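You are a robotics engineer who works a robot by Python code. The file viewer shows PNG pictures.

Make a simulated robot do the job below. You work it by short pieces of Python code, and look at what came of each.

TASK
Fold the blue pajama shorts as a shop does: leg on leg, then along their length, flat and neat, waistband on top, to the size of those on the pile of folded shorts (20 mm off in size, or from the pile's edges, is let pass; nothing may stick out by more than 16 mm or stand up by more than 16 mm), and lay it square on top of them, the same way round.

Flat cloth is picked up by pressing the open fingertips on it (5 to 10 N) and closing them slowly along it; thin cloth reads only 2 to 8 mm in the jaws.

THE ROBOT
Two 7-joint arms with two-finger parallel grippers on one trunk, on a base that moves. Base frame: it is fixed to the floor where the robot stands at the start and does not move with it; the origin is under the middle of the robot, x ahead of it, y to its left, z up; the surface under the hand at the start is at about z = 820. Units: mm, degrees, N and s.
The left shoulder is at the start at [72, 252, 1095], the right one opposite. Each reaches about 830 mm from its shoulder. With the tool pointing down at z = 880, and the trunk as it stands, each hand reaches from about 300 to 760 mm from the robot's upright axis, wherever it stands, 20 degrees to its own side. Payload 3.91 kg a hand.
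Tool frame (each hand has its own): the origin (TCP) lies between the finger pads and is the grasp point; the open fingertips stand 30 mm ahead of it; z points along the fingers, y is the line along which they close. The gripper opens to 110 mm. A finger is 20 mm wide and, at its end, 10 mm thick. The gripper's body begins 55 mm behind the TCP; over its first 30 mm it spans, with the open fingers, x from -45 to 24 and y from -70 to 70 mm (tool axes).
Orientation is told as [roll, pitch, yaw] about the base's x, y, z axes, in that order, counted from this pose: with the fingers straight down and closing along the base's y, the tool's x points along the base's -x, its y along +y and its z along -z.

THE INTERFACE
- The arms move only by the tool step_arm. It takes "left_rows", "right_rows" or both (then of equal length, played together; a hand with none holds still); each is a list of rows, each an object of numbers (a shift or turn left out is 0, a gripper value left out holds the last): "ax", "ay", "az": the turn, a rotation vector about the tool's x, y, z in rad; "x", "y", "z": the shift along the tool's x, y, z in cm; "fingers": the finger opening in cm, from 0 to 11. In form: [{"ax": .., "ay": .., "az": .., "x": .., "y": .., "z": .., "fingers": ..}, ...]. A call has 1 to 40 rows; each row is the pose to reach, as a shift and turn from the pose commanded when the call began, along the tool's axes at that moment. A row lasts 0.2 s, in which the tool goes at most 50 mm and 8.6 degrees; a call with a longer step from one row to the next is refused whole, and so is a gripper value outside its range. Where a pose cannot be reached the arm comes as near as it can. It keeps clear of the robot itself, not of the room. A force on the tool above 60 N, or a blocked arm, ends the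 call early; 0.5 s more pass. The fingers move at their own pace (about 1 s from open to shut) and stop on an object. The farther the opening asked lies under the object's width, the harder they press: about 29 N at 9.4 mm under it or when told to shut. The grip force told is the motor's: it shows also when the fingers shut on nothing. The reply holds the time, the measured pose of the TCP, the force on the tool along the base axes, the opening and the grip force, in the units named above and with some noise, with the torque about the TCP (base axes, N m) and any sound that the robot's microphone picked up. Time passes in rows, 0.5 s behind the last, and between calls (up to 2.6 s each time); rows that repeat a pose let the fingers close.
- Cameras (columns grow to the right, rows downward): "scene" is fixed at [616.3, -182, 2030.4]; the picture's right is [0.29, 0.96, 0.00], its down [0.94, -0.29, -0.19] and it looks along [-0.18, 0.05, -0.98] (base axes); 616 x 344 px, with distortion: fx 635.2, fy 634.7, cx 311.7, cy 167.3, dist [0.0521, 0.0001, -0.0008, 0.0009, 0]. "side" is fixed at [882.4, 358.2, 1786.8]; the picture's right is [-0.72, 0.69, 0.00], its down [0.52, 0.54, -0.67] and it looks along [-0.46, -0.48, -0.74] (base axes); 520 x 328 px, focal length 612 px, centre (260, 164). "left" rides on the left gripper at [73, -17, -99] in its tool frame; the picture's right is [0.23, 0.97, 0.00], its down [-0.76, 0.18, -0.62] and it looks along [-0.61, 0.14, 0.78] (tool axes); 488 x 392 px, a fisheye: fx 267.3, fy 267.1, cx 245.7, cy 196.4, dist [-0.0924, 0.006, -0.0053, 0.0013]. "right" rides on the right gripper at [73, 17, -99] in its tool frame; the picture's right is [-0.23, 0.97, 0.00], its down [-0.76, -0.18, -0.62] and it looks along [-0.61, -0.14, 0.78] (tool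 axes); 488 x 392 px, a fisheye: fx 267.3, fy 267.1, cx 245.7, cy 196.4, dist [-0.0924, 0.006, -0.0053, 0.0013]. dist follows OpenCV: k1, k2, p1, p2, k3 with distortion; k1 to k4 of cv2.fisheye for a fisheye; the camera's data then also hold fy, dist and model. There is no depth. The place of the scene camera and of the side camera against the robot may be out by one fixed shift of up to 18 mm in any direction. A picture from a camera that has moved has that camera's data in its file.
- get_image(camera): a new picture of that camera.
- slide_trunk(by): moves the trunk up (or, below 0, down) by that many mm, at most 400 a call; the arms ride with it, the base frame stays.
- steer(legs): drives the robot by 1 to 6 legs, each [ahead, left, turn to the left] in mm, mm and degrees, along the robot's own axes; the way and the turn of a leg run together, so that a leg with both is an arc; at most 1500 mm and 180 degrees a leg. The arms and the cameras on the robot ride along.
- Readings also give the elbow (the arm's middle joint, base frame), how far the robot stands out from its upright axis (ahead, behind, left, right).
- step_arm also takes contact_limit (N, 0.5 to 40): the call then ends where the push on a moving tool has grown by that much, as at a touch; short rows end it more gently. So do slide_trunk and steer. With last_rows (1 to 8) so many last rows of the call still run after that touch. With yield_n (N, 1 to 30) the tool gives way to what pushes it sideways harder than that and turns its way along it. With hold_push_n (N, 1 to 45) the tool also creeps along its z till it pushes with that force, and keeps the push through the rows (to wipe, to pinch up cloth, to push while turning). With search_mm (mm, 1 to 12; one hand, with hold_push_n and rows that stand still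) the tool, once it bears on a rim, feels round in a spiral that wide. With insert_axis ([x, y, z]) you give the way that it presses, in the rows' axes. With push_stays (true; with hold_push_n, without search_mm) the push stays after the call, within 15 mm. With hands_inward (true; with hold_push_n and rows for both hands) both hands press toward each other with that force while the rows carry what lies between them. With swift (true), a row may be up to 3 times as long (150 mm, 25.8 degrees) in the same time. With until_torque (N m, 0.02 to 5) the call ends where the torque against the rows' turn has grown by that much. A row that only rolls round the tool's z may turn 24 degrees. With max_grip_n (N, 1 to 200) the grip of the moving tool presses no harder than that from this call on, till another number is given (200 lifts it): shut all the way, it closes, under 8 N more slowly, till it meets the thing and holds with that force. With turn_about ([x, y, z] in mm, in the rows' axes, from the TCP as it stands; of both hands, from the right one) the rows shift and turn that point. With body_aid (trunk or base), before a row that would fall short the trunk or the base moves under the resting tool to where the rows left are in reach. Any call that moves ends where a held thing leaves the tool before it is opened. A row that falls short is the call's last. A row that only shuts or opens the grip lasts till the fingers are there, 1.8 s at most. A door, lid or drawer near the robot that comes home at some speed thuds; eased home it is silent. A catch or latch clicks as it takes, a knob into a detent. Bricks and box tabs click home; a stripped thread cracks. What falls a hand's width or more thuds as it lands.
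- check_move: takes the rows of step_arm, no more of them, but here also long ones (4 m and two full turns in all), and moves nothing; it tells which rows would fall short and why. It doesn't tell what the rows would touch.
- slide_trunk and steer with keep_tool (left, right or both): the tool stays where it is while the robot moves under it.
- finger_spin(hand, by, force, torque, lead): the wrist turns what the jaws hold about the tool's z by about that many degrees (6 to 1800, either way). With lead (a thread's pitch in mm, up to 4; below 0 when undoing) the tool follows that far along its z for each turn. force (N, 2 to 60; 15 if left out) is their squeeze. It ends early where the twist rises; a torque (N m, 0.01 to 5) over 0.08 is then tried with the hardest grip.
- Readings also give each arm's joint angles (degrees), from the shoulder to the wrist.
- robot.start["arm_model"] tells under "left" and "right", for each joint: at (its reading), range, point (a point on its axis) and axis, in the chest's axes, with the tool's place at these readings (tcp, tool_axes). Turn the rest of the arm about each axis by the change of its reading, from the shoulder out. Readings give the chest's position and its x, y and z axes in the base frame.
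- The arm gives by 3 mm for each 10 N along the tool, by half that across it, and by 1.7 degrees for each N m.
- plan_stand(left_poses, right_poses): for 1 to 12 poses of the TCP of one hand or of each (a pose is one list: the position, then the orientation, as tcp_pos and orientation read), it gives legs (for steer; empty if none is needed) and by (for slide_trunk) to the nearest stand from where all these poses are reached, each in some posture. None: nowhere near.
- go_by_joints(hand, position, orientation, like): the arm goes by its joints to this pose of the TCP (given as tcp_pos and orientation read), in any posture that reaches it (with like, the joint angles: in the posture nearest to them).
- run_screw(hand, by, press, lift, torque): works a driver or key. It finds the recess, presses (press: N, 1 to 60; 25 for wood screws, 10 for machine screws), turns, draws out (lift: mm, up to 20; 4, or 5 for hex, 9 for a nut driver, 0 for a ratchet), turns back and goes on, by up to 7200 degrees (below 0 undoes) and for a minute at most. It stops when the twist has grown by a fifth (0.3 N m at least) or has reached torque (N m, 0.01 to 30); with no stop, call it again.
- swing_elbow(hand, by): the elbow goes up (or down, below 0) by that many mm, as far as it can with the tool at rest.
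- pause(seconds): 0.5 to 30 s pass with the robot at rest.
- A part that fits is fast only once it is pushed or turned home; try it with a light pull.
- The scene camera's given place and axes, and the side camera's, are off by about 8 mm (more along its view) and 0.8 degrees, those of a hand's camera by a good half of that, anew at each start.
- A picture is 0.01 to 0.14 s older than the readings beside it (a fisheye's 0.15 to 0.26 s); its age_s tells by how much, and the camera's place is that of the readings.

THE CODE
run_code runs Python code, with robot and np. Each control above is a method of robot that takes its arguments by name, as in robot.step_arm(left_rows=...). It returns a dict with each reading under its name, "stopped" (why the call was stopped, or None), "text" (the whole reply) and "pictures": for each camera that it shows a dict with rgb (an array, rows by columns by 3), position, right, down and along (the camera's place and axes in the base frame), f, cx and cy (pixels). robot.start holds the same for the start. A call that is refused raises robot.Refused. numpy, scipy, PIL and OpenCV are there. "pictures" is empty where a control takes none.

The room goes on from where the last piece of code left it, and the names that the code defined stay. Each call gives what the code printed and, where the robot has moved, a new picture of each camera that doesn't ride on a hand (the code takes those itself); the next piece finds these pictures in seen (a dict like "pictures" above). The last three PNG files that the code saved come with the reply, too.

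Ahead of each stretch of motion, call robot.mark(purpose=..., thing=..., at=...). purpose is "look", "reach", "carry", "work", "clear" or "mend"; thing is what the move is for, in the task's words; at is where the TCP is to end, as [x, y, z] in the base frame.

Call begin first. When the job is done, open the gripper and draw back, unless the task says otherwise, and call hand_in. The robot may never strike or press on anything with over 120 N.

Request:
begin()

```text
The code runs in /workdir/runs/start0.
t: 0.0
left_tcp_pos: [427.7, 73.2, 1149.5]
left_orientation: [0.1, 0.0, 0.5]
left_contact_force: [0.0, 0.0, 0.0]
left_ft_torque: [0.0, 0.0, 0.0]
left_finger_gap: 110.0
left_grasp_force: 0.1
left_joint angles: [154.6, 23.8, -90.0, 97.4, -56.6, 99.3, -103.1]
left_elbow: [333.0, 358.9, 1273.9]
right_tcp_pos: [402.5, -386.2, 1110.7]
right_orientation: [0.3, -0.5, 0.0]
right_contact_force: [0.0, 0.0, 0.0]
right_ft_torque: [0.0, 0.0, 0.0]
right_finger_gap: 110.0
right_grasp_force: 0.1
right_joint angles: [20.6, 121.1, 27.4, 111.4, 124.2, -91.6, 32.2]
right_elbow: [129.0, -530.1, 1272.2]
trunk travel left (down, up): [-359.0, 155.0]
robot x, y, heading: [-1.7, -0.9, 0.1]
stands out: [470.0, 300.0, 420.0, 610.0]
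chest position: [54.5, 0.0, 1104.8]
chest axes: [[0.8648, 0.0, -0.5021], [0.0, 1.0, 0.0], [0.5021, 0.0, 0.8648]]
at 0 s; pictures: scene, side
```

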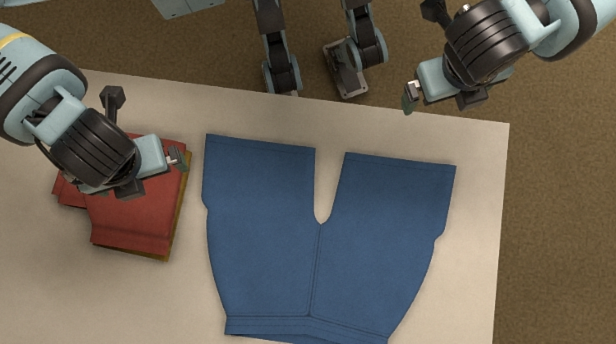

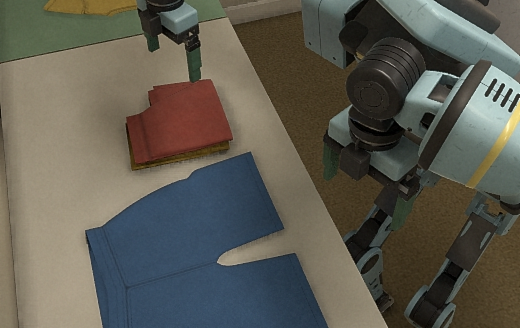

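```python
import numpy as np, cv2
from PIL import Image
print(robot.start.keys())
for k,v in robot.start.items():
    if k not in('pictures','text'): print(k,v)
P={}
for c in ['scene','side','left','right']:
    r=robot.get_image(camera=c)
    p=r['pictures'][c]; P[c]=p
    print(c,{k:v for k,v in p.items() if k!='rgb'})
def save(img,name,s=2,crop=None):
    if crop: img=img[crop[1]:crop[3],crop[0]:crop[2]]
    Image.fromarray(cv2.resize(np.ascontiguousarray(img),None,fx=s,fy=s,interpolation=cv2.INTER_CUBIC)).save(name)
save(P['scene']['rgb'],'a.png',2.5)
save(P['side']['rgb'],'b.png',2.5)
save(np.hstack([P['left']['rgb'],P['right']['rgb']]),'c.png',1.8)
```

```text
dict_keys(['stopped', 'text', 't', 'left_tcp_pos', 'left_orientation', 'left_contact_force', 'left_ft_torque', 'left_finger_gap', 'left_grasp_force', 'left_joint angles', 'left_elbow', 'right_tcp_pos', 'right_orientation', 'right_contact_force', 'right_ft_torque', 'right_finger_gap', 'right_grasp_force', 'right_joint angles', 'right_elbow', 'trunk travel left (down, up)', 'robot x, y, heading', 'stands out', 'chest position', 'chest axes', 'pictures', 'arm_model'])
stopped None
t 0.0
left_tcp_pos [427.7, 73.2, 1149.5]
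left_orientation [0.1, 0.0, 0.5]
left_contact_force [0.0, 0.0, 0.0]
left_ft_torque [0.0, 0.0, 0.0]
left_finger_gap 110.0
left_grasp_force 0.1
left_joint angles [154.6, 23.8, -90.0, 97.4, -56.6, 99.3, -103.1]
left_elbow [333.0, 358.9, 1273.9]
right_tcp_pos [402.5, -386.2, 1110.7]
right_orientation [0.3, -0.5, 0.0]
right_contact_force [0.0, 0.0, 0.0]
right_ft_torque [0.0, 0.0, 0.0]
right_finger_gap 110.0
right_grasp_force 0.1
right_joint angles [20.6, 121.1, 27.4, 111.4, 124.2, -91.6, 32.2]
right_elbow [129.0, -530.1, 1272.2]
trunk travel left (down, up) [-359.0, 155.0]
robot x, y, heading [-1.7, -0.9, 0.1]
stands out [470.0, 300.0, 420.0, 610.0]
chest position [54.5, 0.0, 1104.8]
chest axes [[0.8648, 0.0, -0.5021], [0.0, 1.0, 0.0], [0.5021, 0.0, 0.8648]]
arm_model {'left': {'at': [154.61, 23.8, -89.96, 97.43, -56.63, 99.34, -103.1], 'range': [[-66.0, 170.0], [-23.0, 147.0], [-147.0, 147.0], [2.0, 144.0], [-164.0, 164.0], [-115.0, 115.0], [-172.0, 172.0]], 'point': [[20.0, 182.0, 0.0], [20.0, 252.0, 0.0], [59.2, 292.3, 82.5], [155.7, 358.9, 286.0], [179.9, 273.0, 337.1], [205.0, 72.6, 390.4], [232.6, 72.7, 342.8]], 'axis': [[0.0, -1.0, 0.0], [-0.9034, 0.0, 0.4287], [-0.3923, -0.4036, -0.8266], [0.9036, -0.0007, -0.4285], [-0.1202, 0.9595, -0.255], [0.8405, 0.235, 0.4883], [-0.5019, -0.0022, 0.8649]], 'slides': [False, False, False, False, False, False, False], 'tcp': [300.3, 73.0, 226.0], 'tool_axes': [[-0.8649, -0.0085, -0.5019], [-0.0085, 1.0, -0.0024], [0.5019, 0.0022, -0.8649]]}, 'right': {'at': [20.6, 121.12, 27.42, 111.35, 124.23, -91.65, 32.23], 'range': [[-66.0, 170.0], [-23.0, 147.0], [-147.0, 147.0], [2.0, 144.0], [-164.0, 164.0], [-115.0, 115.0], [-172.0, 172.0]], 'point': [[20.0, -182.0, 0.0], [20.0, -252.0, 0.0], [1.8, -337.5, 48.3], [-19.8, -529.8, 181.5], [52.6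, -498.6, 247.5], [201.1, -387.2, 343.2], [229.2, -386.9, 295.9]], 'axis': [[0.0, -1.0, 0.0], [-0.9361, 0.0, -0.3519], [-0.1819, -0.856, 0.4839], [-0.6984, 0.4588, 0.5493], [0.7109, 0.5334, 0.4583], [0.4612, -0.8456, 0.2686], [0.5102, 0.0051, -0.86]], 'slides': [False, False, False, False, False, False, False], 'tcp': [298.1, -386.2, 179.8], 'tool_axes': [[-0.86, -0.0005, -0.5102], [-0.003, 1.0, 0.0041], [0.5102, 0.0051, -0.86]]}}
scene {'position': array([ 616.3, -182. , 2030.4]), 'right': array([0.2923, 0.9563, 0.    ]), 'down': array([ 0.9395, -0.2871, -0.1869]), 'along': array([-0.1787,  0.0546, -0.9824]), 'f': 635.2, 'cx': 311.7, 'cy': 167.3, 'fy': 634.7, 'dist': array([ 0.0521,  0.0001, -0.0008,  0.0009,  0.    ]), 'model': 'radial', 'age_s': 0.044}
side {'position': array([ 882.4,  358.2, 1786.8]), 'right': array([-0.7207,  0.6932,  0.    ]), 'down': array([ 0.5156,  0.5361, -0.6684]), 'along': array([-0.4633, -0.4817, -0.7438]), 'f': 612.1, 'cx': 260.0, 'cy': 164.0, 'age_s': 0.042}
left {'position': array([ 354.3,   54.8, 1248.1]), 'right': array([-0.2353,  0.9719,  0.0025]), 'down': array([0.7603, 0.1825, 0.6234]), 'along': array([ 0.6055,  0.1486, -0.7819]), 'f': 267.3, 'cx': 245.7, 'cy': 196.4, 'fy': 267.1, 'dist': array([-0.0924,  0.006 , -0.0053,  0.0013]), 'model': 'fisheye', 'age_s': 0.235}
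right {'position': array([ 327.8, -370.2, 1208.3]), 'right': array([0.2267, 0.974 , 0.0073]), 'down': array([ 0.7557, -0.1806,  0.6295]), 'along': array([ 0.6144, -0.1372, -0.777 ]), 'f': 267.3, 'cx': 245.7, 'cy': 196.4, 'fy': 267.1, 'dist': array([-0.0924,  0.006 , -0.0053,  0.0013]), 'model': 'fisheye', 'age_s': 0.242}
at 0 s; pictures: a.png, b.png, c.png
```

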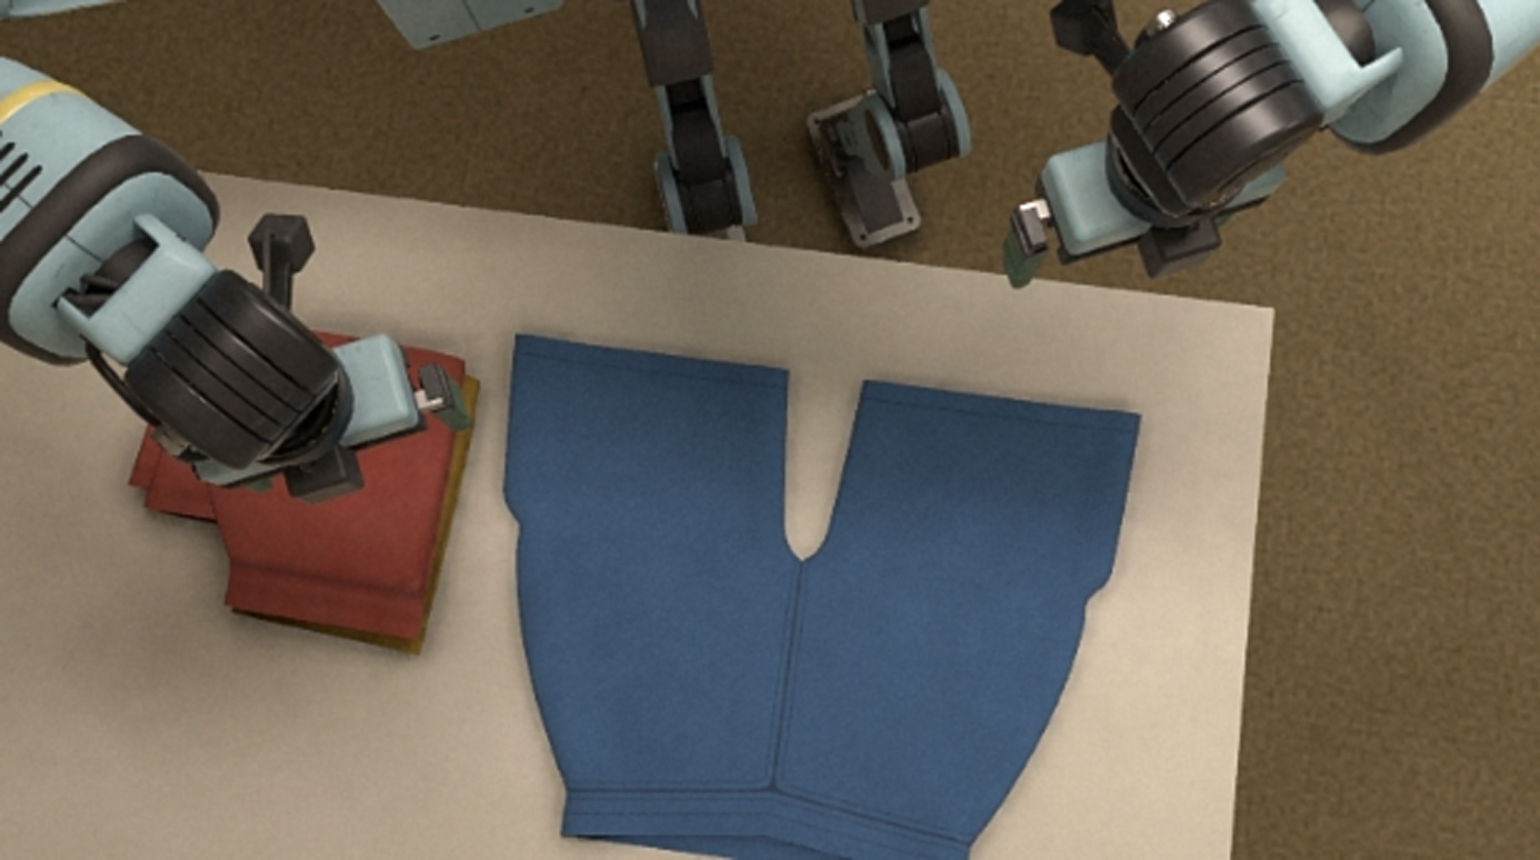

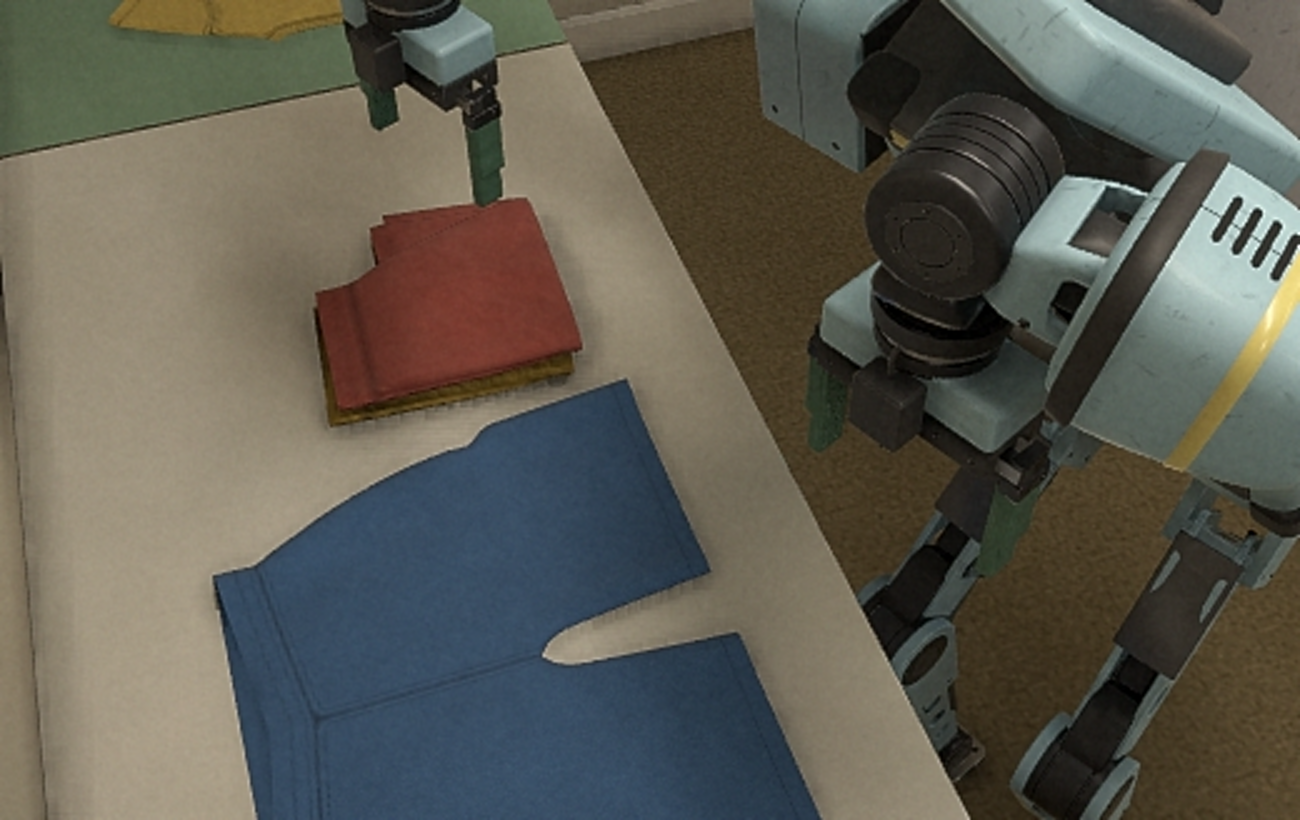

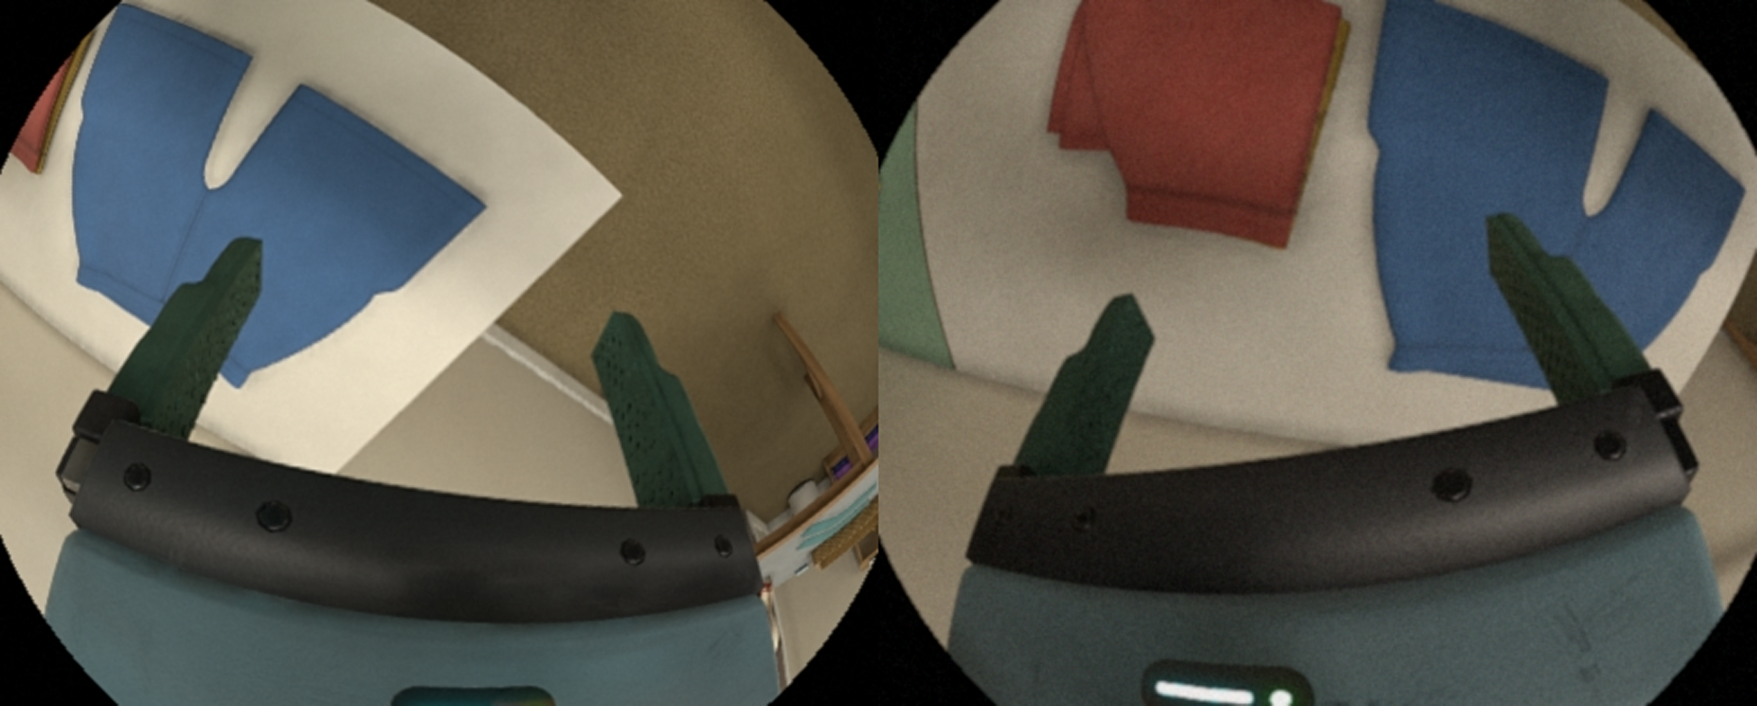

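```python
def project(p,X):
    X=np.asarray(X,float); sh=X.shape[:-1]; X=X.reshape(-1,3)
    d=X-np.array(p['position'])
    x=d@np.array(p['right']); y=d@np.array(p['down']); z=d@np.array(p['along'])
    m=p.get('model')
    if m=='fisheye':
        r=np.hypot(x,y); th=np.arctan2(r,z); k=p['dist']
        td=th*(1+k[0]*th**2+k[1]*th**4+k[2]*th**6+k[3]*th**8)
        s=td/np.maximum(r,1e-9); u=x*s; v=y*s
        u[th>1.4]=1e3
    else:
        u=x/z; v=y/z
        if m=='radial':
            k1,k2,p1,p2,k3=p['dist']; r2=u*u+v*v; f=1+k1*r2+k2*r2**2+k3*r2**3
            u,v=u*f+2*p1*u*v+p2*(r2+2*u*u), v*f+p1*(r2+2*v*v)+2*p2*u*v
    return np.stack([p['f']*u+p['cx'],p.get('fy',p['f'])*v+p['cy']],-1).reshape(sh+(2,))
def ray(p,uv):
    K=np.array([[p['f'],0,p['cx']],[0,p.get('fy',p['f']),p['cy']],[0,0,1.]])
    a=np.array(uv,float).reshape(-1,1,2); m=p.get('model')
    if m=='fisheye': n=cv2.fisheye.undistortPoints(a,K,np.array(p['dist'],float))
    else: n=cv2.undistortPoints(a,K,np.array(p.get('dist',np.zeros(5)),float))
    n=n.reshape(-1,2)
    d=n[:,:1]*np.array(p['right'])+n[:,1:]*np.array(p['down'])+np.array(p['along'])
    return d/np.linalg.norm(d,axis=1,keepdims=True)
def onplane(p,uv,z):
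    d=ray(p,uv); o=np.array(p['position'])
    return o+d*((z-o[2])/d[:,2:3])
def ortho(p,z,x0=250,x1=950,y0=-750,y1=350,s=1.3,grid=True):
    # picture: down = +x, right = +y (as scene)
    xs=np.arange(x0,x1,1/s); ys=np.arange(y0,y1,1/s)
    Y,X=np.meshgrid(ys,xs)
    uv=project(p,np.stack([X,Y,np.full_like(X,z)],-1)).astype(np.float32)
    im=cv2.remap(np.ascontiguousarray(p['rgb']),uv[...,0],uv[...,1],cv2.INTER_CUBIC)
    if grid:
        ov=im.copy()
        for x in range(int(np.ceil(x0/50)*50),int(x1),50):
            cv2.line(ov,(0,int((x-x0)*s)),(im.shape[1],int((x-x0)*s)),(255,255,255),1)
        for y in range(int(np.ceil(y0/50)*50),int(y1),50):
            cv2.line(ov,(int((y-y0)*s),0),(int((y-y0)*s),im.shape[0]),(255,255,255),1)
        im=cv2.addWeighted(ov,0.25,im,0.75,0)
        for x in range(int(np.ceil(x0/50)*50),int(x1),50):
            cv2.putText(im,str(x),(2,int((x-x0)*s)+4),0,0.4,(255,255,0),1)
        for y in range(int(np.ceil(y0/50)*50),int(y1),50):
            cv2.putText(im,str(y),(int((y-y0)*s)-15,12),0,0.4,(255,255,0),1)
    return im
Image.fromarray(ortho(P['scene'],820)).save('a.png')
Image.fromarray(ortho(P['side'],820)).save('b.png')
Image.fromarray(np.vstack([ortho(P['left'],820,s=1),ortho(P['right'],820,s=1)])).save('c.png')
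```

```text
at 0 s; pictures: a.png, b.png, c.png
```

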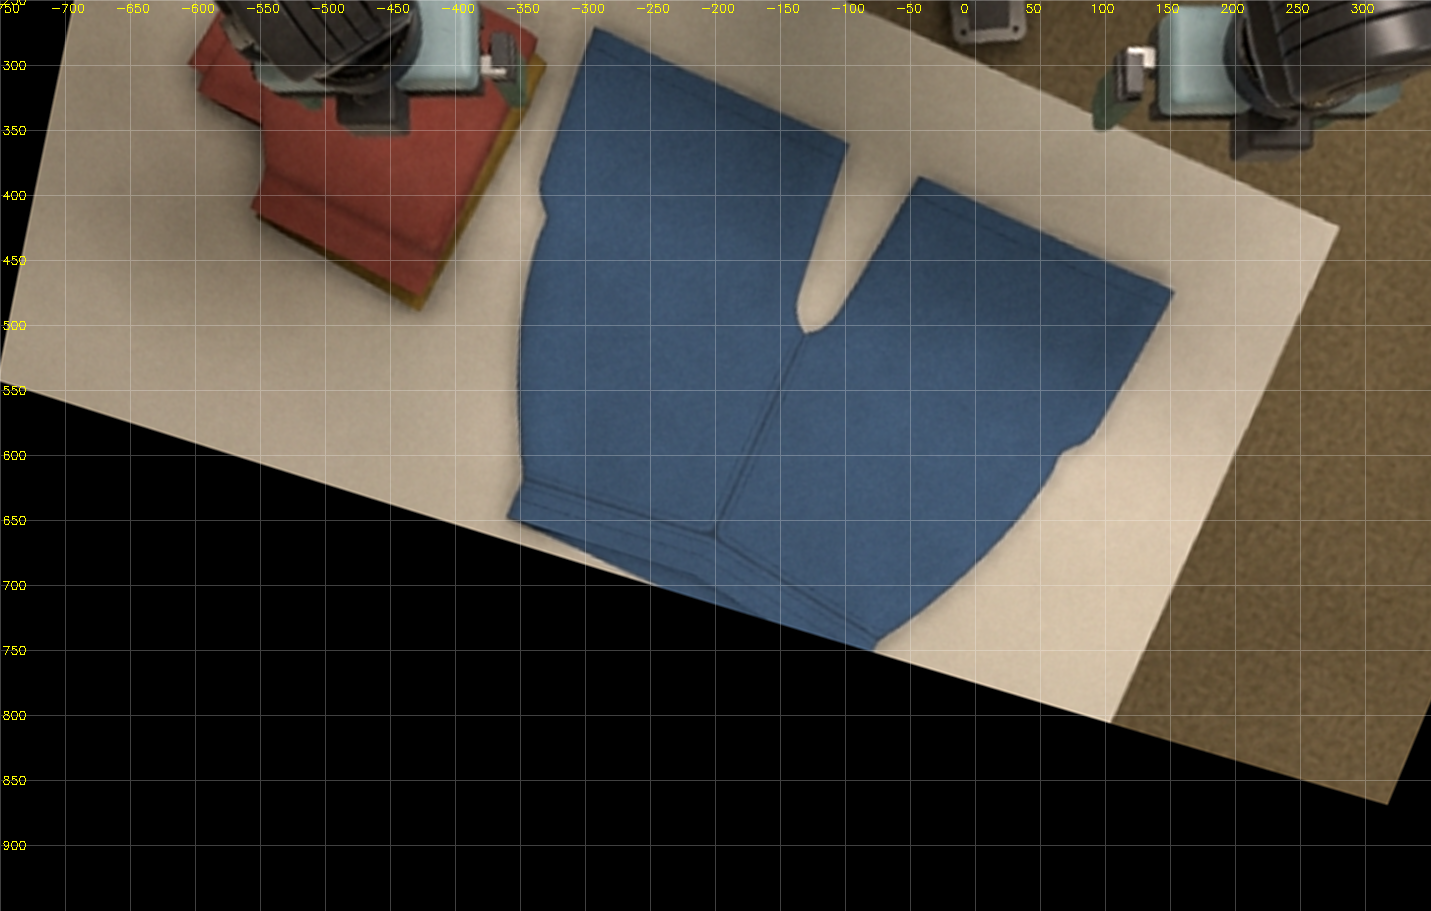

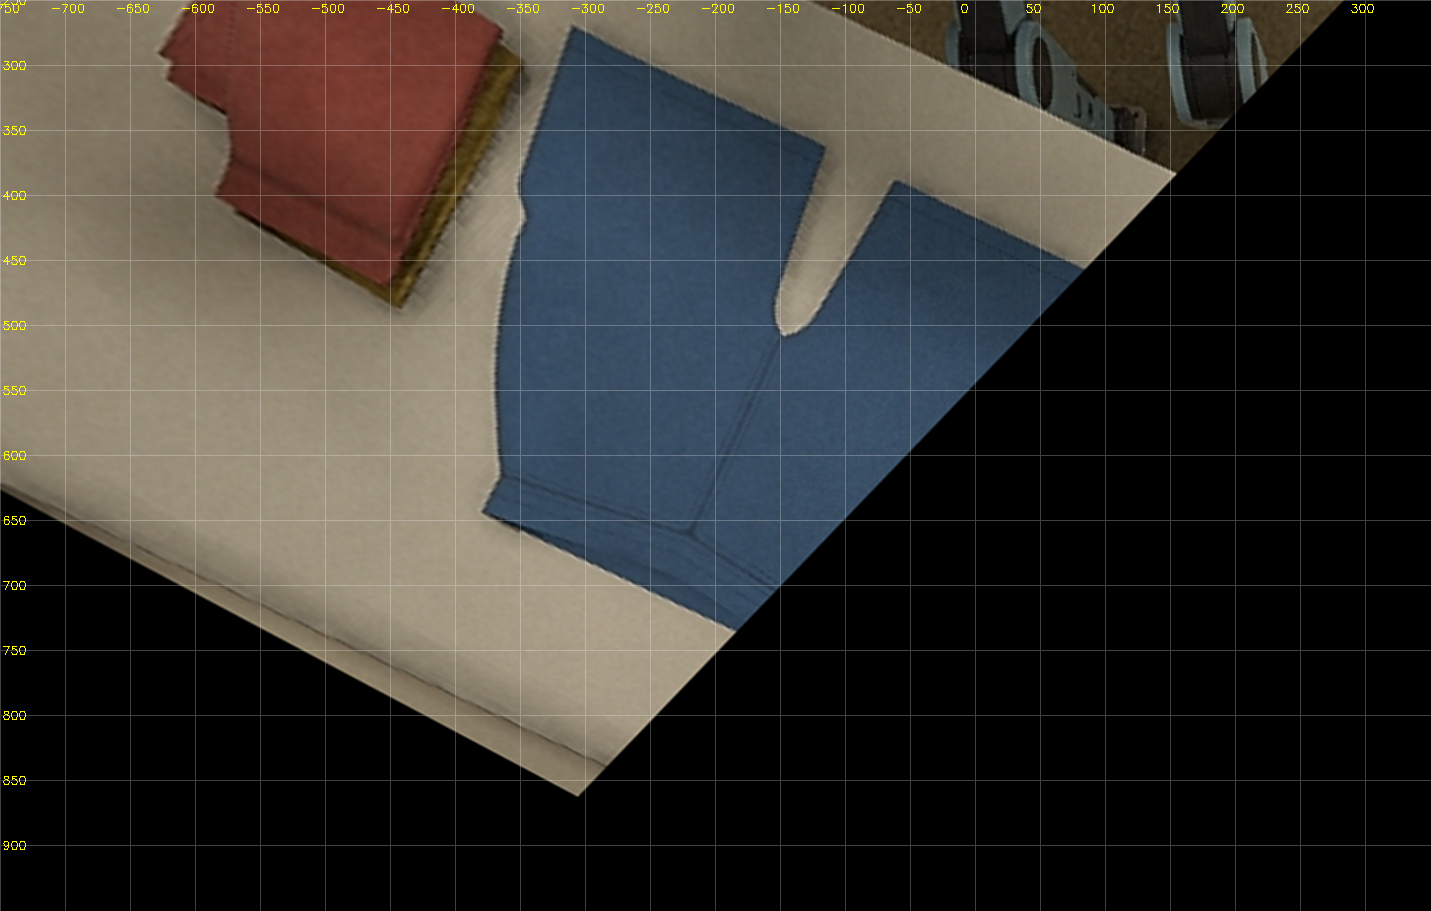

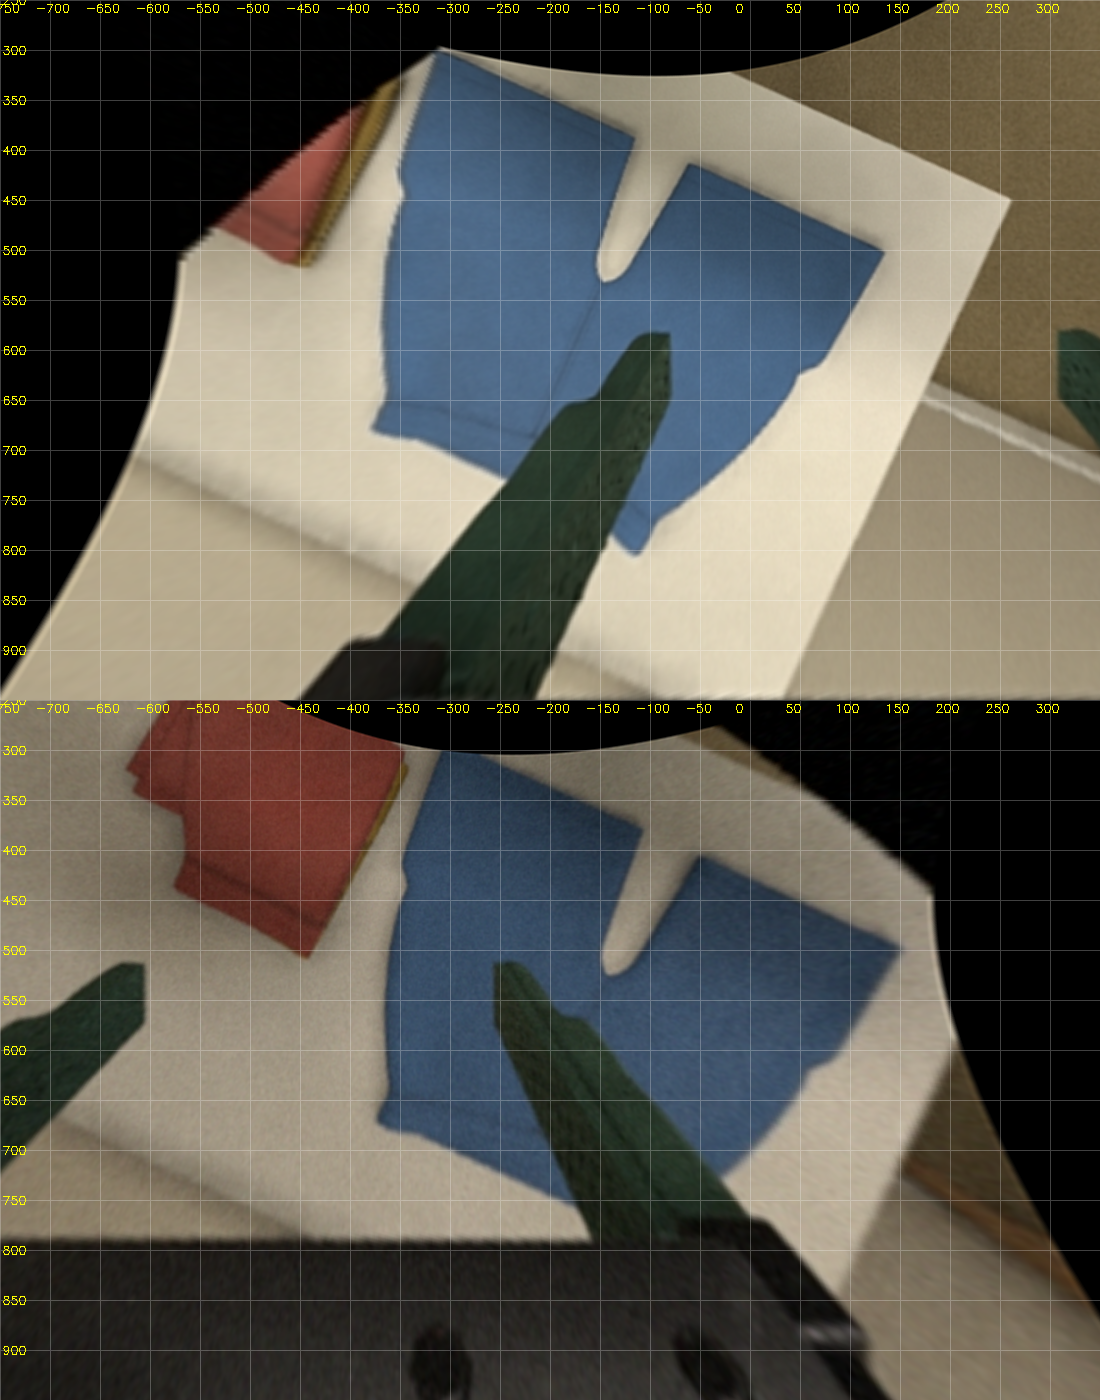

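```python
def avg(c,n=8):
    ims=[]
    for i in range(n):
        p=robot.get_image(camera=c)['pictures'][c]; ims.append(p['rgb'].astype(float))
    p=dict(p); p['rgb']=np.clip(np.mean(ims,0)+.5,0,255).astype(np.uint8); return p
A0={c:avg(c) for c in ['scene','side','left','right']}
def gam(im,g=0.7): return (255*(im/255.)**g).astype(np.uint8)
save(gam(A0['side']['rgb']),'a.png',9,(110,65,260,185))
save(gam(A0['right']['rgb']),'b.png',6,(70,0,290,160))
save(gam(A0['scene']['rgb']),'c.png',7,(40,115,220,275))
print(robot.get_image(camera='scene')['t'])
```

```text
Traceback (most recent call last):
  File "code3", line 12, in <module>
    print(robot.get_image(camera='scene')['t'])
          ~~~~~~~~~~~~~~~~~~~~~~~~~~~~~~~^^^^^
KeyError: 't'
at 0 s; pictures: a.png, b.png, c.png
```

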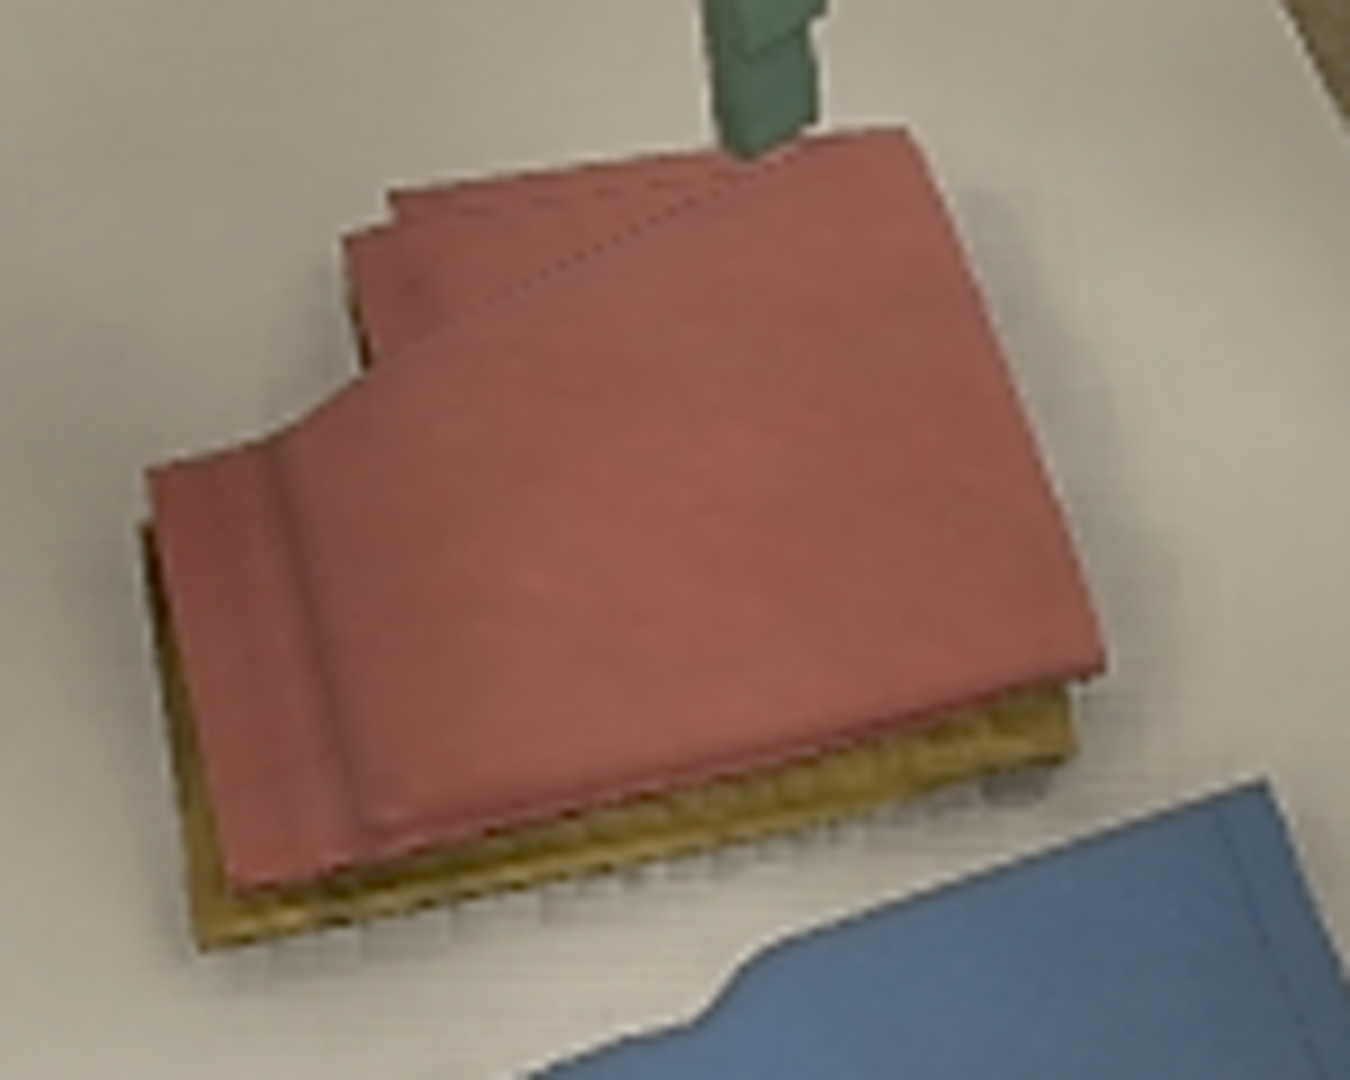

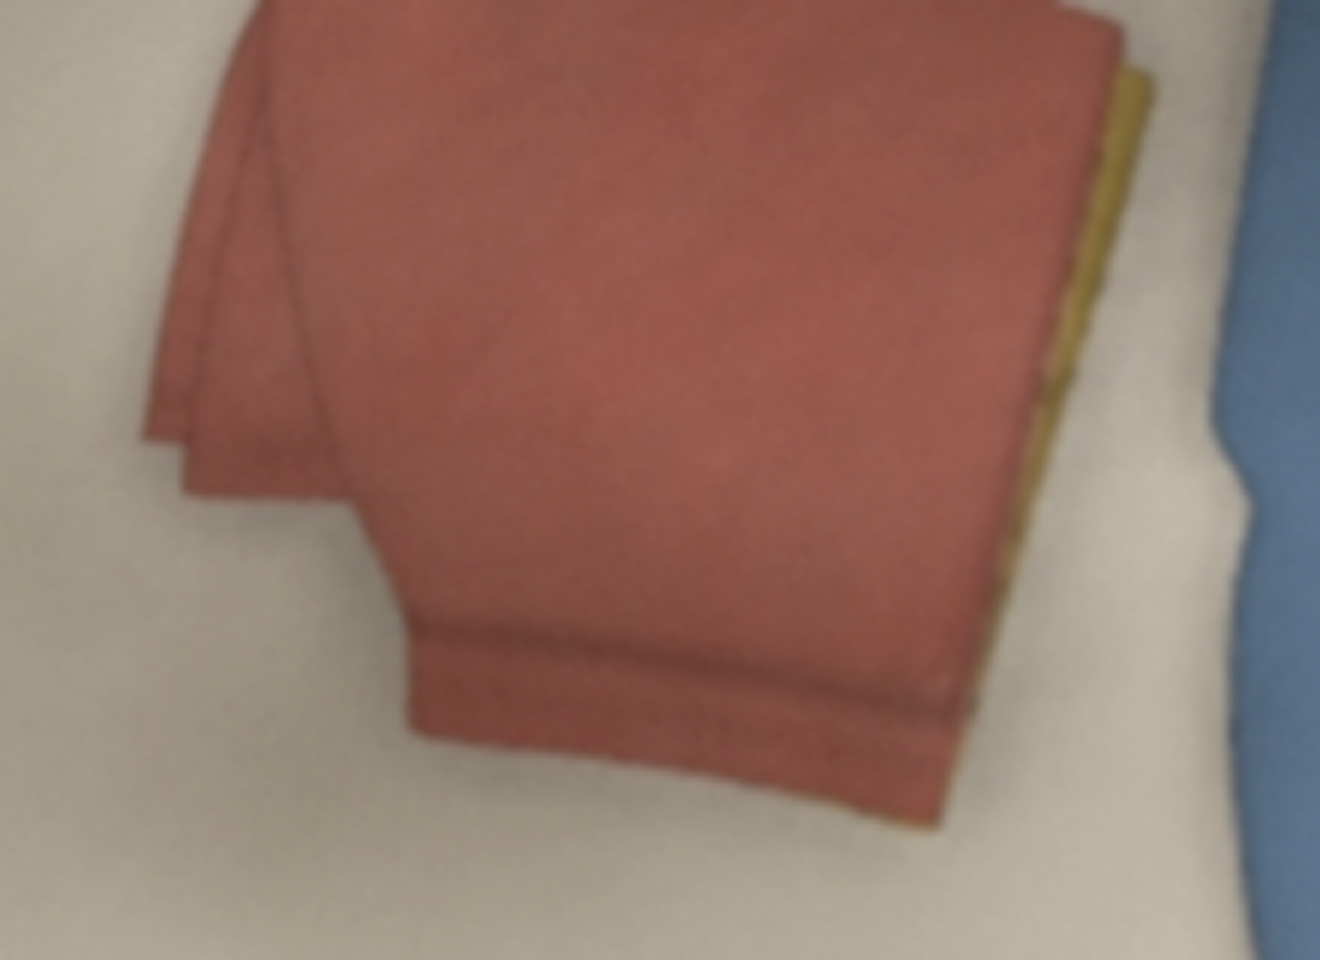

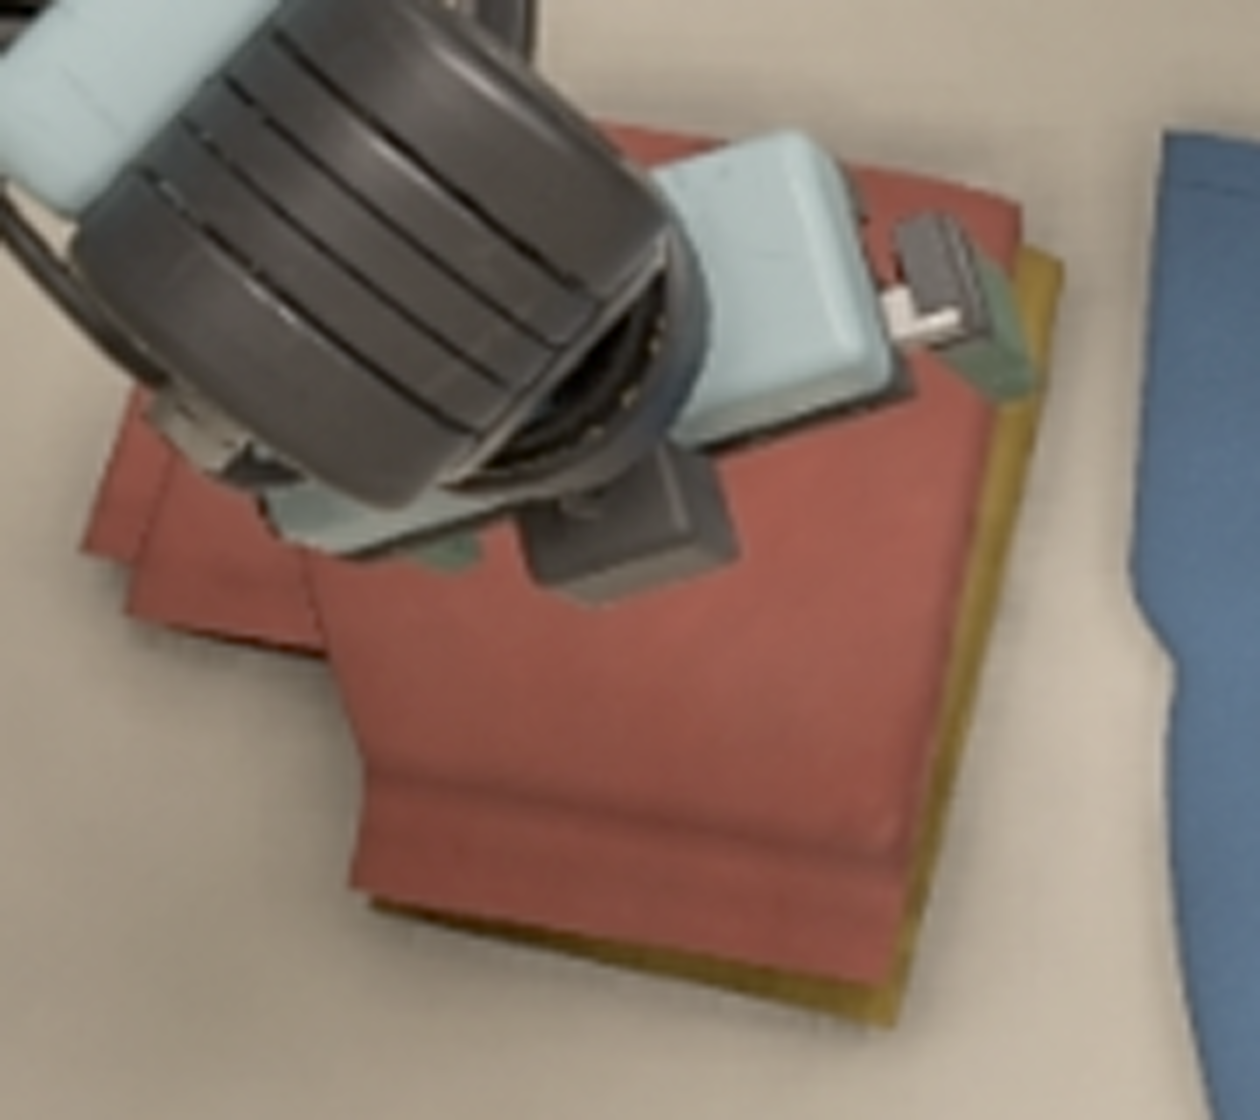

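```python
from scipy.spatial.transform import Rotation as Rot
from scipy.optimize import least_squares
from scipy import ndimage as ndi
def blueness(rgb):
    a=rgb.astype(float)+1
    return (a[...,2]-a[...,0])/(a[...,2]+a[...,0])
def montage(p,pts,half=14,s=10,cols=5):
    tiles=[]
    for name,(u,v) in pts.items():
        u0,v0=int(round(u))-half,int(round(v))-half
        pad=np.pad(gam(p['rgb']),((40,40),(40,40),(0,0)))
        t=cv2.resize(pad[v0+40:v0+40+2*half+1,u0+40:u0+40+2*half+1],None,fx=s,fy=s,interpolation=cv2.INTER_CUBIC)
        c=(int((u-u0+.5)*s),int((v-v0+.5)*s))
        cv2.drawMarker(t,c,(255,0,0),cv2.MARKER_CROSS,12,1)
        cv2.putText(t,'%s %.1f %.1f'%(name,u,v),(2,14),0,0.5,(255,255,0),1)
        tiles.append(t)
    while len(tiles)%cols: tiles.append(np.zeros_like(tiles[0]))
    return np.vstack([np.hstack(tiles[i:i+cols]) for i in range(0,len(tiles),cols)])
def f(x,y,s,ox=0): return ((x+.5)/s-.5-ox,(y+.5)/s-.5)
obs={'scene':dict(H1=f(516,334,2.5),H2=f(789,371,2.5),H3=f(864,380,2.5),H4=f(1141,415,2.5),C=f(802,561,2.5),W1=f(561,835,2.5),X=f(776,789,2.5),T=f(1274,309,2.5),N1=f(519,523,2.5),N2=f(1087,599,2.5)),
'side':dict(H1=f(627,379,2.5),H2=f(710,572,2.5),H3=f(738,632,2.5),C=f(542,655,2.5),W1=f(213,576,2.5),X=f(317,718,2.5),N1=f(470,446,2.5)),
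'left':dict(H1=f(121,4,1.8),H2=f(252,56,1.8),H3=f(301,84,1.8),H4=f(487,206,1.8),C=f(209,188,1.8),W1=f(77,281,1.8),T=f(622,196,1.8),W2=f(241,389,1.8),N2=f(375,295,1.8)),
'right':dict(H2=f(1608,79,1.8,488),H3=f(1650,108,1.8,488),H4=f(1746,190,1.8,488),C=f(1591,216,1.8,488),W1=f(1388,369,1.8,488),N1=f(1379,150,1.8,488))}
Image.fromarray(np.vstack([montage(A0[c],obs[c],half=12) for c in ['scene','side']])).save('a.png')
Image.fromarray(np.vstack([montage(A0[c],obs[c],half=12) for c in ['left','right']])).save('b.png')
R0=np.diag([-1.,1,-1])
def RofO(o): return Rot.from_euler('xyz',o,degrees=True).as_matrix()@R0
def OofR(R): return Rot.from_matrix(R@R0.T).as_euler('xyz',degrees=True)
S=robot.start
tl=[]
for c in ['scene','side']:
    pts={}
    for h in ['left','right']:
        R=RofO(S[h+'_orientation']); t=np.array(S[h+'_tcp_pos'])
        for sg in (-1,1):
            uv=project(A0[c],t+R@np.array([0,sg*60,30.]))
            pts[h[0]+'%+d'%sg]=tuple(uv)
    print(c,pts)
    tl.append(montage(A0[c],pts,half=22,s=8,cols=4))
Image.fromarray(np.vstack(tl)).save('c.png')
```

```text
scene {'l-1': (np.float64(400.95706190973857), np.float64(124.99206915056237)), 'l+1': (np.float64(477.8736206116257), np.float64(101.2077636966086)), 'r-1': (np.float64(101.67573023916486), np.float64(202.404296334371)), 'r+1': (np.float64(179.4432262683398), np.float64(179.27827765240244))}
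side {'l-1': (np.float64(321.8477798259163), np.float64(182.9271855711835)), 'l+1': (np.float64(389.2050027001469), np.float64(232.03388616648346)), 'r-1': (np.float64(145.7673934877182), np.float64(52.754575488878984)), 'r+1': (np.float64(186.87377871588166), np.float64(83.06368344424169))}
at 0 s; pictures: a.png, b.png, c.png
```

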